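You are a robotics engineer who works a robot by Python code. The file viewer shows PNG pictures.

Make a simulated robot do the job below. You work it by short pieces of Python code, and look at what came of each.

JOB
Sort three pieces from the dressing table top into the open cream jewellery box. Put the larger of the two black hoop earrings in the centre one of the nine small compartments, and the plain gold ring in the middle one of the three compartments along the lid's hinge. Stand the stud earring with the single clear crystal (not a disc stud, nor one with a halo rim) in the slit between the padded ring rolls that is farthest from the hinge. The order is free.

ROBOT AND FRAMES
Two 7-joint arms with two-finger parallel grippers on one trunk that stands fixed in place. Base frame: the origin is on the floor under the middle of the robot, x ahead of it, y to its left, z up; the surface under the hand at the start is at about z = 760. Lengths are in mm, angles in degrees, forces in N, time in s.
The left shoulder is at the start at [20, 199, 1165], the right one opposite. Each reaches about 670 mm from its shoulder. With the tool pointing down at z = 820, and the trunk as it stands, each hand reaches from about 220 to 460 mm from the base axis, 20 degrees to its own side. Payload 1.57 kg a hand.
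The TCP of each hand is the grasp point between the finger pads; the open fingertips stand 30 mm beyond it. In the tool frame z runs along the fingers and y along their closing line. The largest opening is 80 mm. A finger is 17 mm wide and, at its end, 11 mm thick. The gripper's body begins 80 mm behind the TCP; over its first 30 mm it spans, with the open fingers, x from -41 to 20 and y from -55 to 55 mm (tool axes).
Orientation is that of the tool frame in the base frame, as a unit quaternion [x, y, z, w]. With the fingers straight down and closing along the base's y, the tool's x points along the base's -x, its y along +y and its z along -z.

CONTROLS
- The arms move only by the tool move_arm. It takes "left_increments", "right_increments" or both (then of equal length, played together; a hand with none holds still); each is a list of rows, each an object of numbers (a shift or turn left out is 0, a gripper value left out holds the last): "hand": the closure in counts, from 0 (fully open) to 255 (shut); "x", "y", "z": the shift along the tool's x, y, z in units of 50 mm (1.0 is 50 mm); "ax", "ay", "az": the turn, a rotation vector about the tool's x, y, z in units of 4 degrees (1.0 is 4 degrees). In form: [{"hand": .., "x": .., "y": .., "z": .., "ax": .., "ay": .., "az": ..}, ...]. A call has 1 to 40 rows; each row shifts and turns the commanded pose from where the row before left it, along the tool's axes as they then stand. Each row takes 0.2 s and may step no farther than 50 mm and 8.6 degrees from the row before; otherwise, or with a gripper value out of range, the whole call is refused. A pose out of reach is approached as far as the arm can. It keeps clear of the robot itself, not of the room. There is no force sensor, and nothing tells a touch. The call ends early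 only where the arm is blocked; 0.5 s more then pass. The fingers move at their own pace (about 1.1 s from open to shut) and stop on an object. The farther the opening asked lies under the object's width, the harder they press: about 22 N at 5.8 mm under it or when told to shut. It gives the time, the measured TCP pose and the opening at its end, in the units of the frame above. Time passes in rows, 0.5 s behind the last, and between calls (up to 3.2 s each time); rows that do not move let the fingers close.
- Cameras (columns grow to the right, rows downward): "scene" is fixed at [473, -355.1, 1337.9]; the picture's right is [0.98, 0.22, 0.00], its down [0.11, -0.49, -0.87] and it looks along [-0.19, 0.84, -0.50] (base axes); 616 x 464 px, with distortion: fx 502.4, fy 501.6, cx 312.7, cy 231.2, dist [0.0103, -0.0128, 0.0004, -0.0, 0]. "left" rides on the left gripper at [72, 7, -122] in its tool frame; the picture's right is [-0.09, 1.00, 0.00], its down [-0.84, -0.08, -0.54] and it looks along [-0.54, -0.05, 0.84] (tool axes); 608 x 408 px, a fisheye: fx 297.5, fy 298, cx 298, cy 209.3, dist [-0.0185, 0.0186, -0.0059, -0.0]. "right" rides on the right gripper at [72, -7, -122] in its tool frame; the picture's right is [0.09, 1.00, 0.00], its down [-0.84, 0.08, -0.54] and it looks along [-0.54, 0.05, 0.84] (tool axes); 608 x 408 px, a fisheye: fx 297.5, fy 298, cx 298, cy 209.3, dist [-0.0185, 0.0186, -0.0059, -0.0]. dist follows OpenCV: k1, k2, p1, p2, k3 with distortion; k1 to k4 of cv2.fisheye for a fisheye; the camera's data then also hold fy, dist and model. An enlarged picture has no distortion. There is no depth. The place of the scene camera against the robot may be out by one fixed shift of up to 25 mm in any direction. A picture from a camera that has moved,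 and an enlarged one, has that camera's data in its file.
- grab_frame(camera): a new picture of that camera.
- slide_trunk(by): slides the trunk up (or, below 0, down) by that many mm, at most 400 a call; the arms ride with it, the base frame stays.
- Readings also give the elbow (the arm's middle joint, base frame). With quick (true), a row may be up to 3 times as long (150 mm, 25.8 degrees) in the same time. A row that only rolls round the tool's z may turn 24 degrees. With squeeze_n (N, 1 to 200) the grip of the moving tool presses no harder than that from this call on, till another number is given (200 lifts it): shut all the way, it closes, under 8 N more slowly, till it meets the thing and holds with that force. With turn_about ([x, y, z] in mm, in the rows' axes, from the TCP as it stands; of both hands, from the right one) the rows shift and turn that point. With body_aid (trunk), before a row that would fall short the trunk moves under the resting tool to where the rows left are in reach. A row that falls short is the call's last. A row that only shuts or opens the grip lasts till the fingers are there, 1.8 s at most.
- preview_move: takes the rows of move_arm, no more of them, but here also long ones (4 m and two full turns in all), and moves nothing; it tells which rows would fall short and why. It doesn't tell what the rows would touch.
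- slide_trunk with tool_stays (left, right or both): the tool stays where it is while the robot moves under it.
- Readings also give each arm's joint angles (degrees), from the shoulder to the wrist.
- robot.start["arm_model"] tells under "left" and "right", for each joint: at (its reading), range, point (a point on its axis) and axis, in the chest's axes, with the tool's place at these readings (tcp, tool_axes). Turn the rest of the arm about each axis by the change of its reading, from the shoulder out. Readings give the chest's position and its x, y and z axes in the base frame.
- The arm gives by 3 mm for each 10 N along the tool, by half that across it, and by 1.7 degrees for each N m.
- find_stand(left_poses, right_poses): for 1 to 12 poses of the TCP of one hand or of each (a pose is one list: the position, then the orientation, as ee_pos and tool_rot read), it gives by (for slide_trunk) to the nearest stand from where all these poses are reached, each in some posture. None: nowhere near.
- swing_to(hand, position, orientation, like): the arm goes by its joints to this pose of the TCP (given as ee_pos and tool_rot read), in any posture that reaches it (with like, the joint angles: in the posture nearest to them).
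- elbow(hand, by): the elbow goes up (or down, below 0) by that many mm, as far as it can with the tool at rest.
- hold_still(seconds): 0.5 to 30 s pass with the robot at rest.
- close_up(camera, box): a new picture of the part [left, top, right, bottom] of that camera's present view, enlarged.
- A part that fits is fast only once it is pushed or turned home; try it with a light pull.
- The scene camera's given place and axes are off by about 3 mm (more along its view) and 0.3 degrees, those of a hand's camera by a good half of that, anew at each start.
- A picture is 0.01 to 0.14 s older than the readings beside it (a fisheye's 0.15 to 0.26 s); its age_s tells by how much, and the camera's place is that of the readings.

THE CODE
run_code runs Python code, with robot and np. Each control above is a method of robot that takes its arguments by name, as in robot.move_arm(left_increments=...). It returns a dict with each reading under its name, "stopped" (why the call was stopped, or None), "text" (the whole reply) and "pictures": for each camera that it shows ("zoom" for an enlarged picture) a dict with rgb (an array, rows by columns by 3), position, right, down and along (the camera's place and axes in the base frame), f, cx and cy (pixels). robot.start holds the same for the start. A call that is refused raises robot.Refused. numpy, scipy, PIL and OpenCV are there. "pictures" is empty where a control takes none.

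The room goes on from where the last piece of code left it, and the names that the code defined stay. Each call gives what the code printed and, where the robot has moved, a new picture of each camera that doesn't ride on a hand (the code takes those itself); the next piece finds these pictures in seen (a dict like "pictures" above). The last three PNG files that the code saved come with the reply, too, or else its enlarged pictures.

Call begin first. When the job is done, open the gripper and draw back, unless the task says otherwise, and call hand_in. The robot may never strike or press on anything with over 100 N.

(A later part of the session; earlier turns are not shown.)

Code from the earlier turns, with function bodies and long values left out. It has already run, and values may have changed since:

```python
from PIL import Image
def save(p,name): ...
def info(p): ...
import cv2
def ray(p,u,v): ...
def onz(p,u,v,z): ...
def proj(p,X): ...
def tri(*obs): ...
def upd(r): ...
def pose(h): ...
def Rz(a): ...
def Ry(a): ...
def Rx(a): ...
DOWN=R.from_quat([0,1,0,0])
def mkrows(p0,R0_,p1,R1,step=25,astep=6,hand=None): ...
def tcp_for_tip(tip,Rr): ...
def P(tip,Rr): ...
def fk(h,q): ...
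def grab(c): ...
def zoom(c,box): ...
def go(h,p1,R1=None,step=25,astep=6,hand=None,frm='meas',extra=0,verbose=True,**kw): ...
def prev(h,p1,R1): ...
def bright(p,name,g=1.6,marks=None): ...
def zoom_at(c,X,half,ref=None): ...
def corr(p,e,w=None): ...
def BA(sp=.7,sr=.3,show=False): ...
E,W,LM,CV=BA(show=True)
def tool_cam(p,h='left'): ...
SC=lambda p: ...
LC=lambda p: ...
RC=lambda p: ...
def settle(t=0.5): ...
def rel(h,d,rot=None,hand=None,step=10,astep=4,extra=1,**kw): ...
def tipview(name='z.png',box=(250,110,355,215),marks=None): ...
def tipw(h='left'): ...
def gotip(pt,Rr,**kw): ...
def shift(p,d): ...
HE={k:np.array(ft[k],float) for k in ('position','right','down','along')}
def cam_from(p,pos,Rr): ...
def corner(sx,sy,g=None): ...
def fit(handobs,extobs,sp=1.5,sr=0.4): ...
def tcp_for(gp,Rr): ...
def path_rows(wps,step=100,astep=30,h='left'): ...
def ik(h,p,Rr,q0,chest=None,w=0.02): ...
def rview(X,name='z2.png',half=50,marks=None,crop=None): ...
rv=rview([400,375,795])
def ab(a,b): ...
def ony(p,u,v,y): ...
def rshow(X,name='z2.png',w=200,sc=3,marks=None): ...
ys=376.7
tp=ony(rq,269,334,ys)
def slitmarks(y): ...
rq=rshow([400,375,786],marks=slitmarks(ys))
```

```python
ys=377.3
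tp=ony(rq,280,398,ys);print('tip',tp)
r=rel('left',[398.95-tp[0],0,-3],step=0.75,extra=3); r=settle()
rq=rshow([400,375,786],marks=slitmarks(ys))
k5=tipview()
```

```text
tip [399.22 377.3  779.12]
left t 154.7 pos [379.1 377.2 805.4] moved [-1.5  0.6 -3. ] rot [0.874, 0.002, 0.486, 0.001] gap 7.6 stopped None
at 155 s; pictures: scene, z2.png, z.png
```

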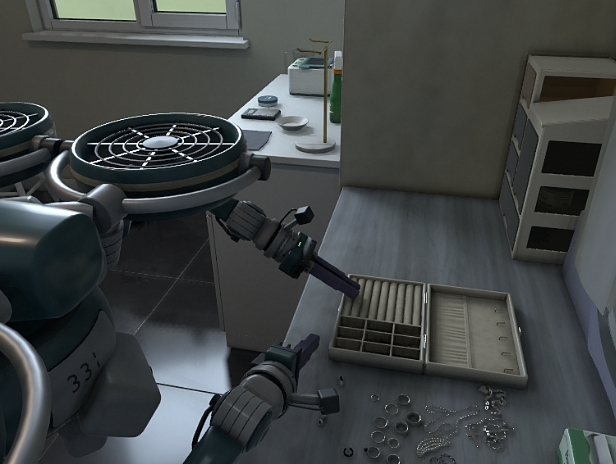

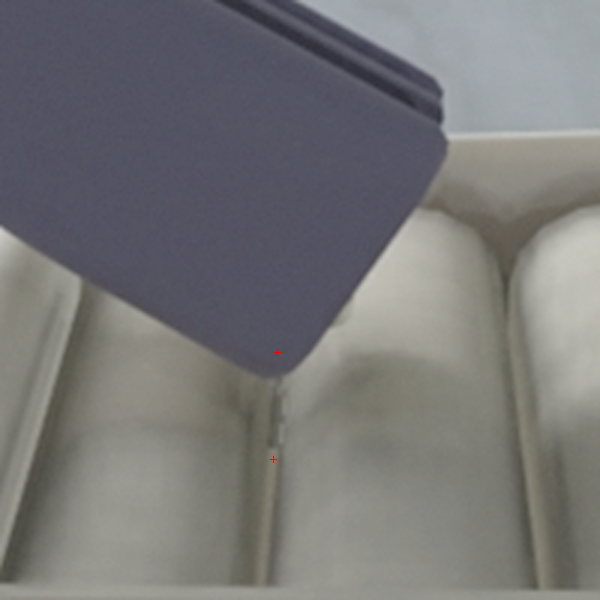

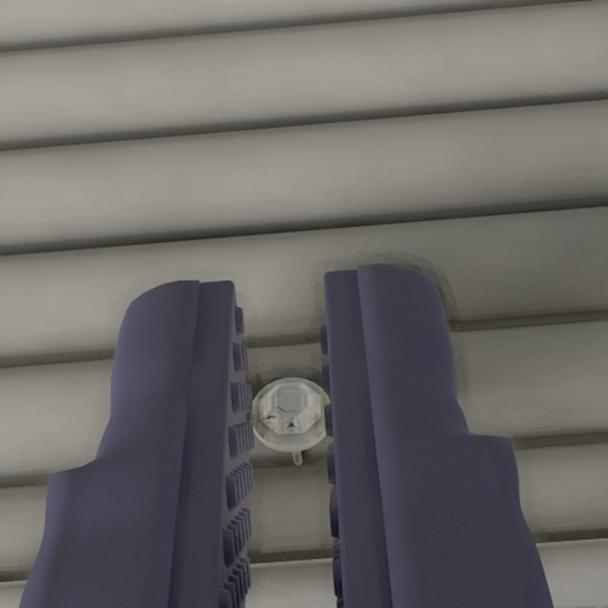

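```python
ys=377.9
tp=ony(rq,274,447,ys);print('tip',tp)
print('main divider top',ony(rq,300,588,317.5),ony(rq,300,596,315.5))
p0,Rr=pose('left')
tc=dict(k5); tc.update(HE)
for uv,name in [((290,415),'head'),((297.5,463),'tip')]:
    o,d=ray(tc,*uv); print(name,[o+d*(z-o[2])/d[2] for z in ((31,32,33) if name=='head' else (36,37,38))])
o,d=ray(tc,297.5,463); PT=o+d*(37-o[2])/d[2]
pos=tp-Rr.apply(PT); print('pos',pos,p0)
kc=cam_from(k5,pos,Rr)
for k,uv in [(4,(290,125)),(3,(290,228)),(2,(290,343)),(1,(290,480))]:
    o,d=ray(kc,*uv); xc=391.45+14.97*(k-1)
    n=np.array([-d[2],d[0]]);n/=np.linalg.norm(n)
    for Rad in (7.1,):
        zc=o[2]+(-Rad-(xc-o[0])*n[0])/n[1]; print(k,'elev',np.degrees(np.arctan2(-d[2],d[0])),'top',zc+Rad)
z=LC(zoom('left',(265,140,367,242))); 
im=np.asarray(k5['rgb'])[330:600,200:400].astype(float); im=(im-im.min())/(im.max()-im.min()); Image.fromarray(cv2.resize((im*255).astype(np.uint8),None,fx=3,fy=3,interpolation=cv2.INTER_CUBIC)).save('z.png')
s11=SC(zoom('scene',[310,255,413,333])); bright(s11,'z2.png',2)
```

```text
tip [398.95 377.9  775.67]
main divider top [401.23 317.5  782.67] [401.26 315.5  782.79]
head [array([-5.77,  0.65, 31.  ]), array([-6.28,  0.61, 32.  ]), array([-6.8 ,  0.57, 33.  ])]
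tip [array([-14.27,   0.73,  36.  ]), array([-14.82,   0.7 ,  37.  ]), array([-15.37,   0.66,  38.  ])]
pos [375.43 378.66 807.85] [379.1 377.2 805.4]
4 elev 49.37515421767524 top 783.3805879867679
3 elev 52.76409095238585 top 783.3886233155582
2 elev 56.65132446056302 top 782.3884524605867
1 elev 61.381013413517906 top 777.9308127814028
at 155 s; pictures: z.png, z2.png
```

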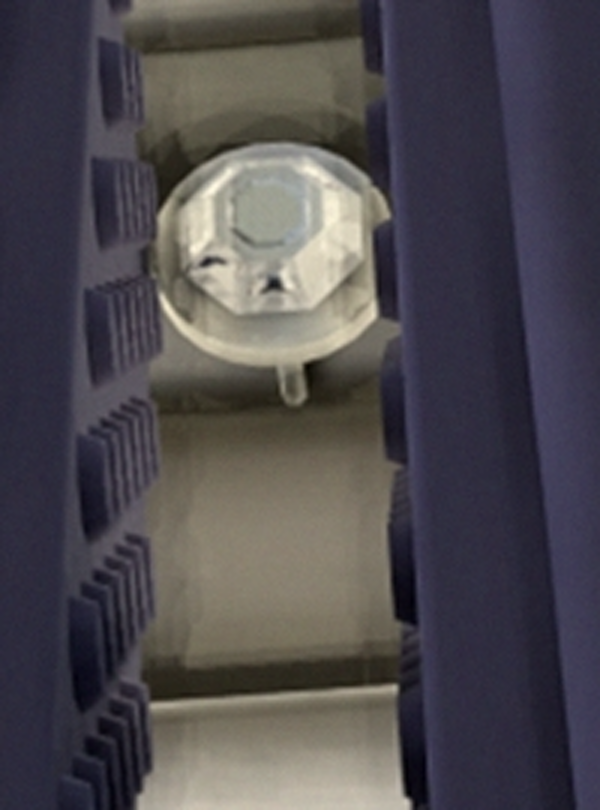

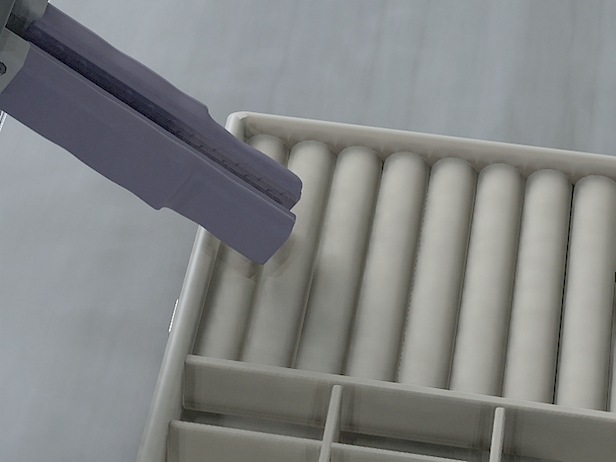

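```python
r=rel('left',[0.1,0,-2.6],step=0.65,extra=3); r=settle()
rq=rshow([400,375,786],marks=slitmarks(ys))
k5=tipview()
```

```text
left t 156.9 pos [379.4 376.3 802.2] moved [ 0.3 -0.9 -3.2] rot [0.875, 0.002, 0.485, 0.001] gap 7.6 stopped None
at 157 s; pictures: scene, z2.png, z.png
```

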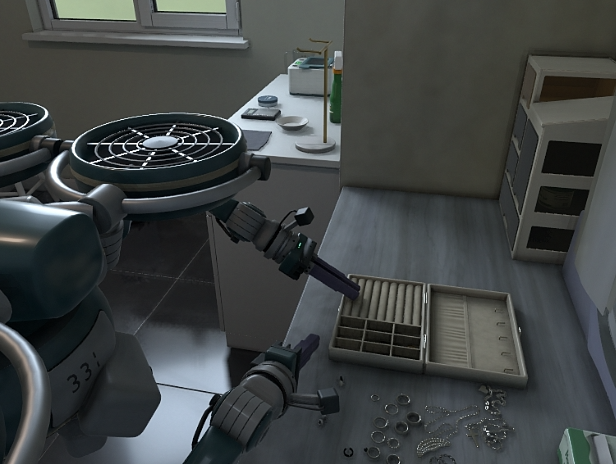

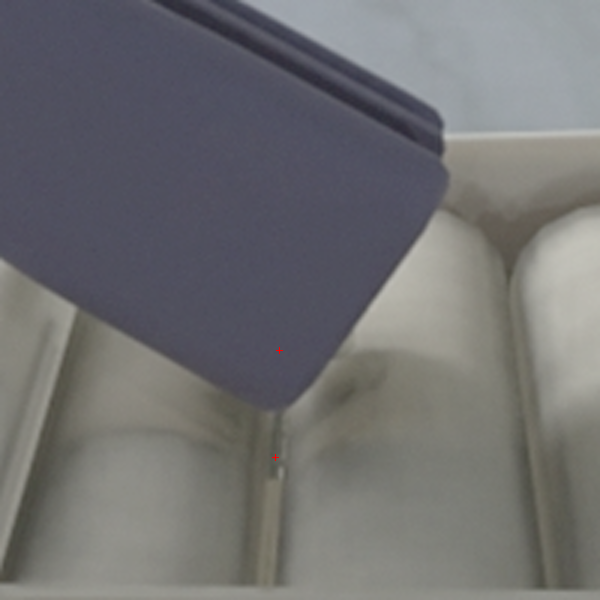

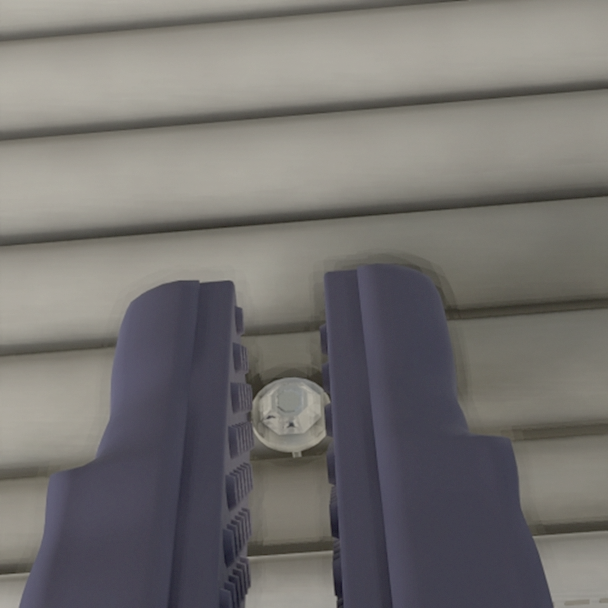

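```python
print(ony(rq,276,478,377.1))
r=rel('left',[0,0,-0.7],extra=3); r=settle()
rq=rshow([400,375,786],name='z3.png',marks=slitmarks(ys))
r=upd(robot.move_arm(left_increments=[{'hand':222},{'hand':216},{'hand':210}]+[{}]*4)); print(r['left_ee_pos'],r['left_finger_gap'])
rq=rshow([400,375,786])
k5=tipview()
```

```text
[399.04 377.1  773.76]
left t 158.3 pos [378.9 376.6 802.3] moved [-0.5  0.2  0.1] rot [0.875, 0.002, 0.485, 0.001] gap 7.6 stopped None
[378.9, 376.6, 802.3] 14.4
at 161 s; pictures: scene, z3.png, z2.png, z.png
```

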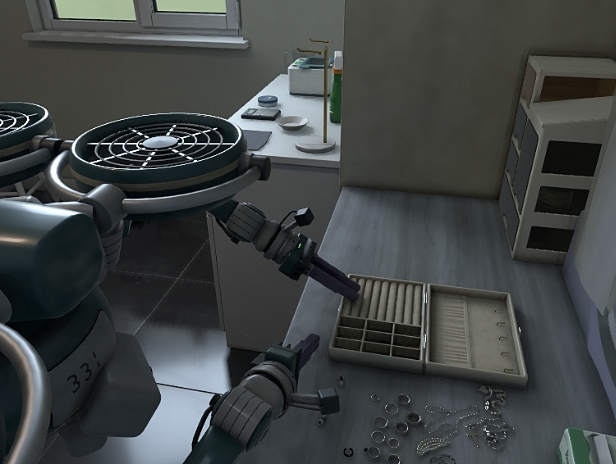

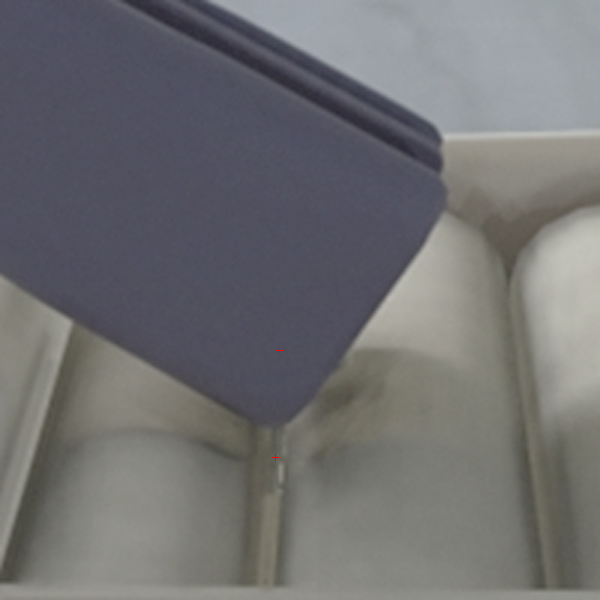

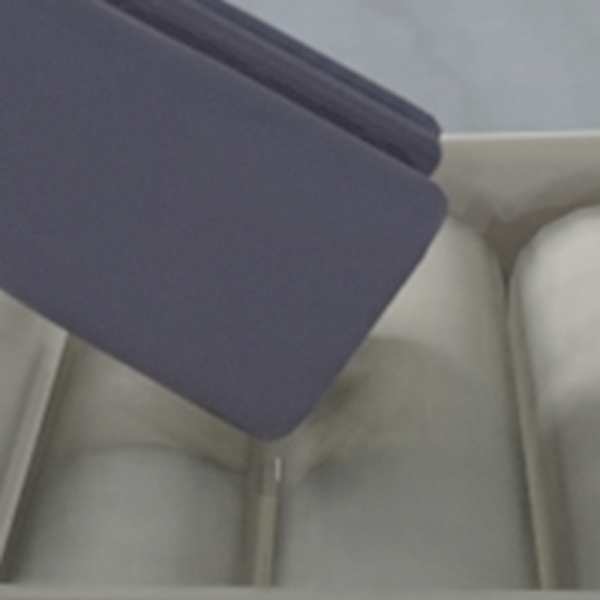

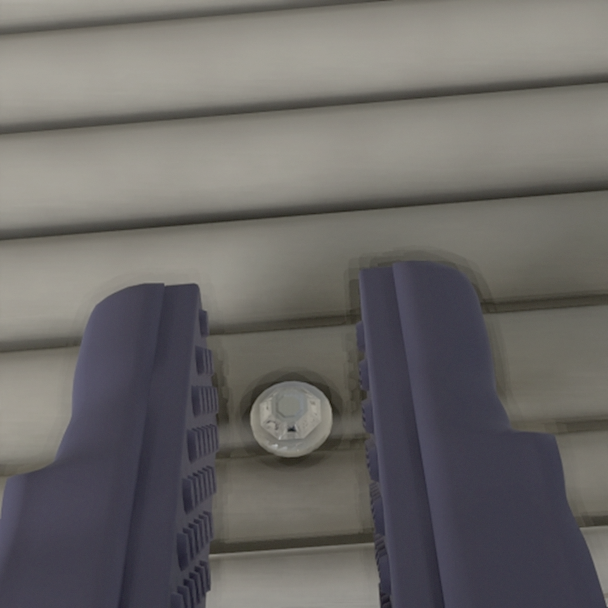

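```python
r=rel('left',[0,0,6],step=1,extra=1)
r=rel('left',[-5,0,25],step=5); r=settle(2)
rq=rshow([400,375,786],marks=slitmarks(ys))
k5=tipview()
s11=SC(zoom('scene',[320,255,423,333])); bright(s11,'z3.png',2)
```

```text
left t 162.6 pos [379.8 376.7 807.6] moved [0.9 0.1 5.3] rot [0.874, 0.001, 0.485, 0.002] gap 14.4 stopped None
left t 164.2 pos [375.6 375.5 832.5] moved [-4.2 -1.2 24.9] rot [0.875, 0.002, 0.485, 0.002] gap 14.4 stopped None
at 166 s; pictures: scene, z2.png, z.png, z3.png
```

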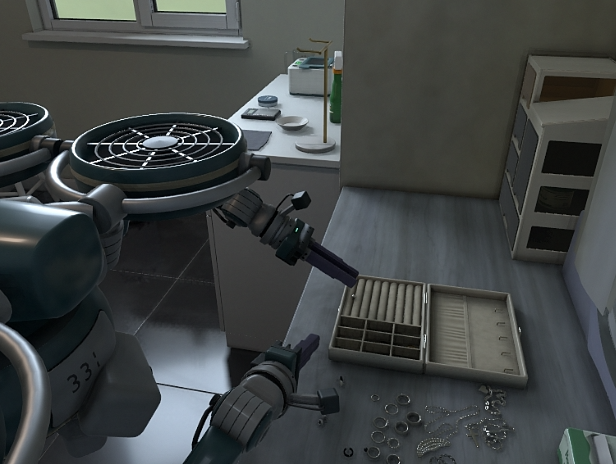

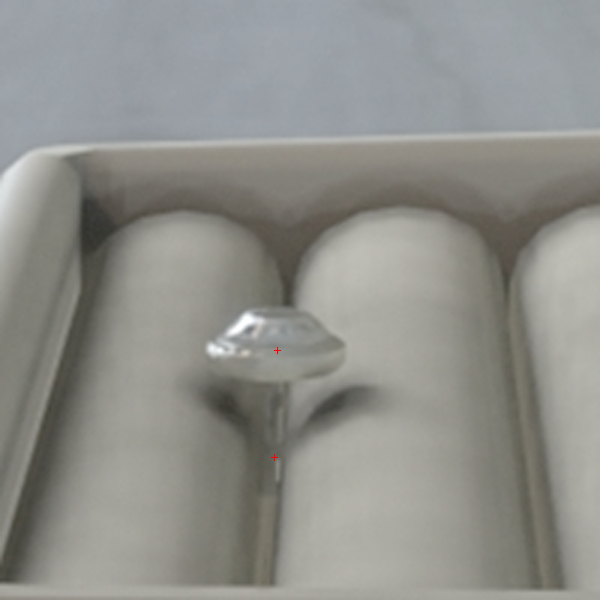

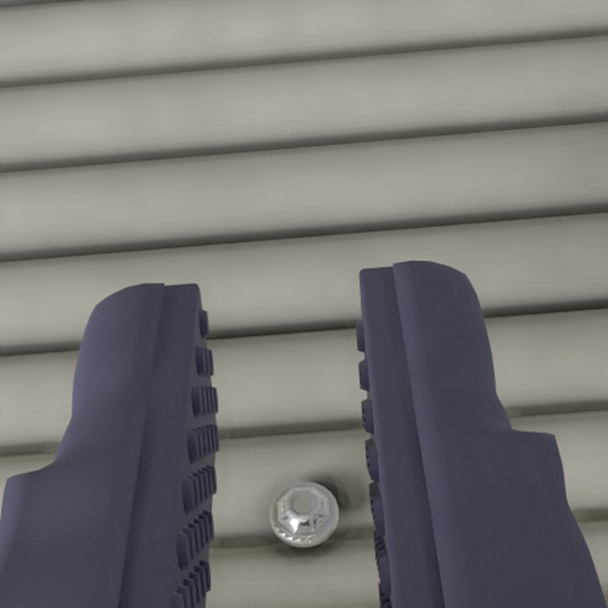

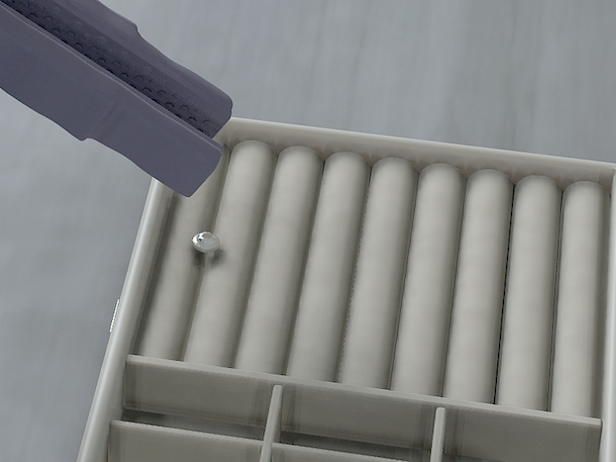

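```python
r=settle(8)
rq2=rshow([400,375,786],name='z3.png')
print('stud change px',np.abs(rq2['rgb'][290:500,190:360].astype(float)-rq['rgb'][290:500,190:360]).mean())
r=rel('right',[0,-30,50],step=10)
r=rel('left',[-10,0,30],step=10)
r=upd(robot.slide_trunk(by=50)); print(r['left_ee_pos'],r['right_ee_pos'],r['stopped'])
Rf2=Rz(180)*Ry(25)*DOWN
prev('left',[385,330,905],Rf2)
r=go('left',[385,330,905],Rf2,step=12,astep=4,hand=0,extra=4,squeeze_n=200)
r=go('right',[310,90,930],Rz(-10)*Rx(55)*Rz(180)*DOWN,step=12,astep=4,hand=0,extra=4); r=settle(1)
fin=grab('left')
bright(zoom_at('left',[445,325,775],95,fin),'z.png')
bright(zoom('scene',[290,250,550,464]),'z2.png',1.6)
```

```text
stud change px 1.604080298786181
right t 175.8 pos [350.1 173.4 854.7] moved [ -0.2 -30.7  49.5] rot [0.805, -0.071, 0.048, -0.586] gap 0.1 stopped None
left t 177.0 pos [364.2 376.  863.5] moved [-11.6   0.5  30.9] rot [0.875, 0.001, 0.485, 0.002] gap 14.4 stopped None
[364.9, 375.6, 912.4] [349.9, 173.7, 904.3] None
left hand would fall short: row 2, 3, 4, 5 (row 2: the arm would meet the robot's body; short by 7.0 mm and 5.0 degrees; the last pose is in reach with the trunk moved by 50.0 mm; with body_aid the robot looks for a place from which the rows are in reach)
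left t 179.5 pos [370.2 363.9 910.2] err [-14.8  33.9   5.2] roterr [  0.06 -24.44   0.25] gap 79.7 stopped None q [70.1, 101.1, -62.6, 126.3, -108.2, 50.8, 35.1] chest [0.8, 0.5, 1007.8]
right t 182.2 pos [309.6  91.5 930.5] err [-0.4  1.5  0.5] roterr [-0.4  -0.21 -0.22] gap 80.1 stopped None q [73.8, 23.9, -61.1, 115.6, -101.2, 61.7, 97.1] chest [0.8, 0.5, 1007.8]
at 183 s; pictures: scene, z3.png, z.png, z2.png
```

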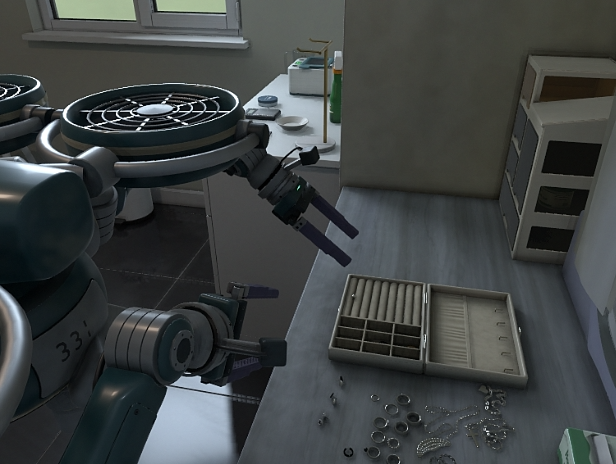

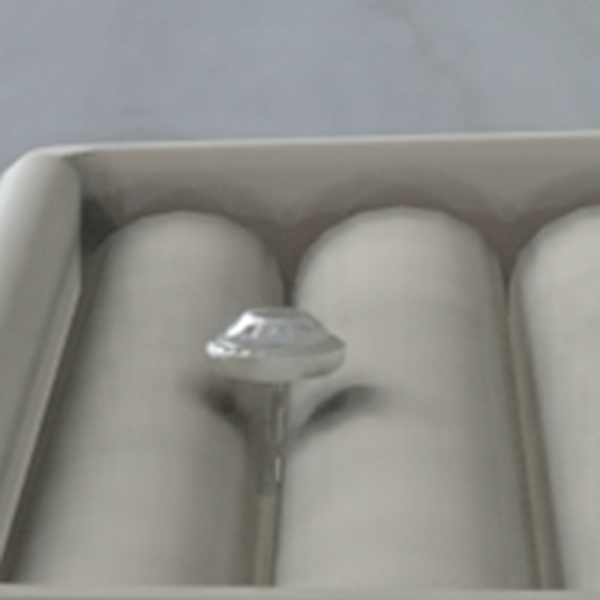

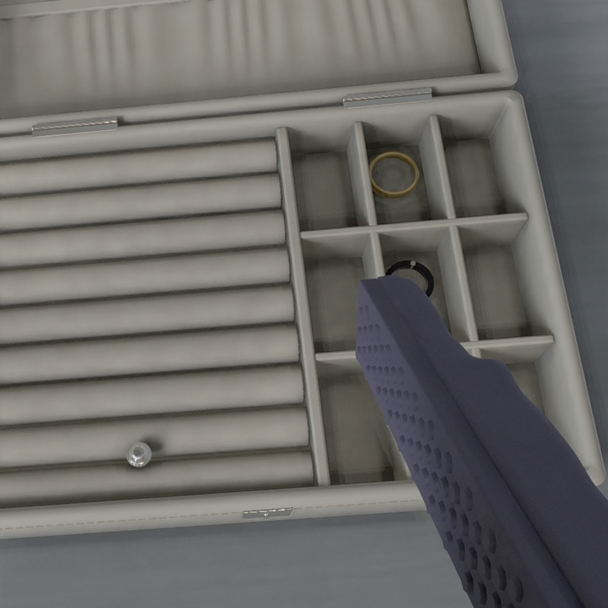

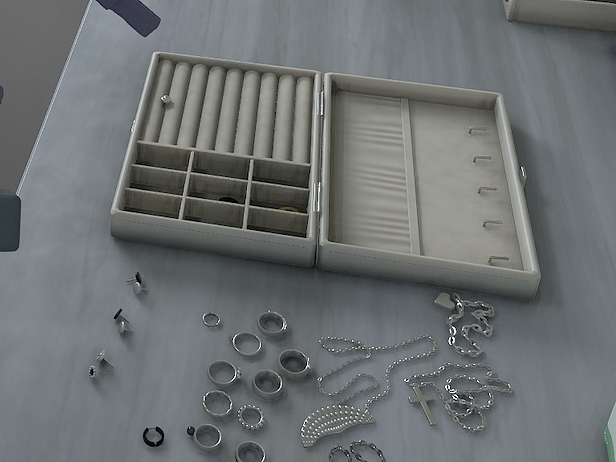

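Request:
hand_in()

```text
Handed in.
```

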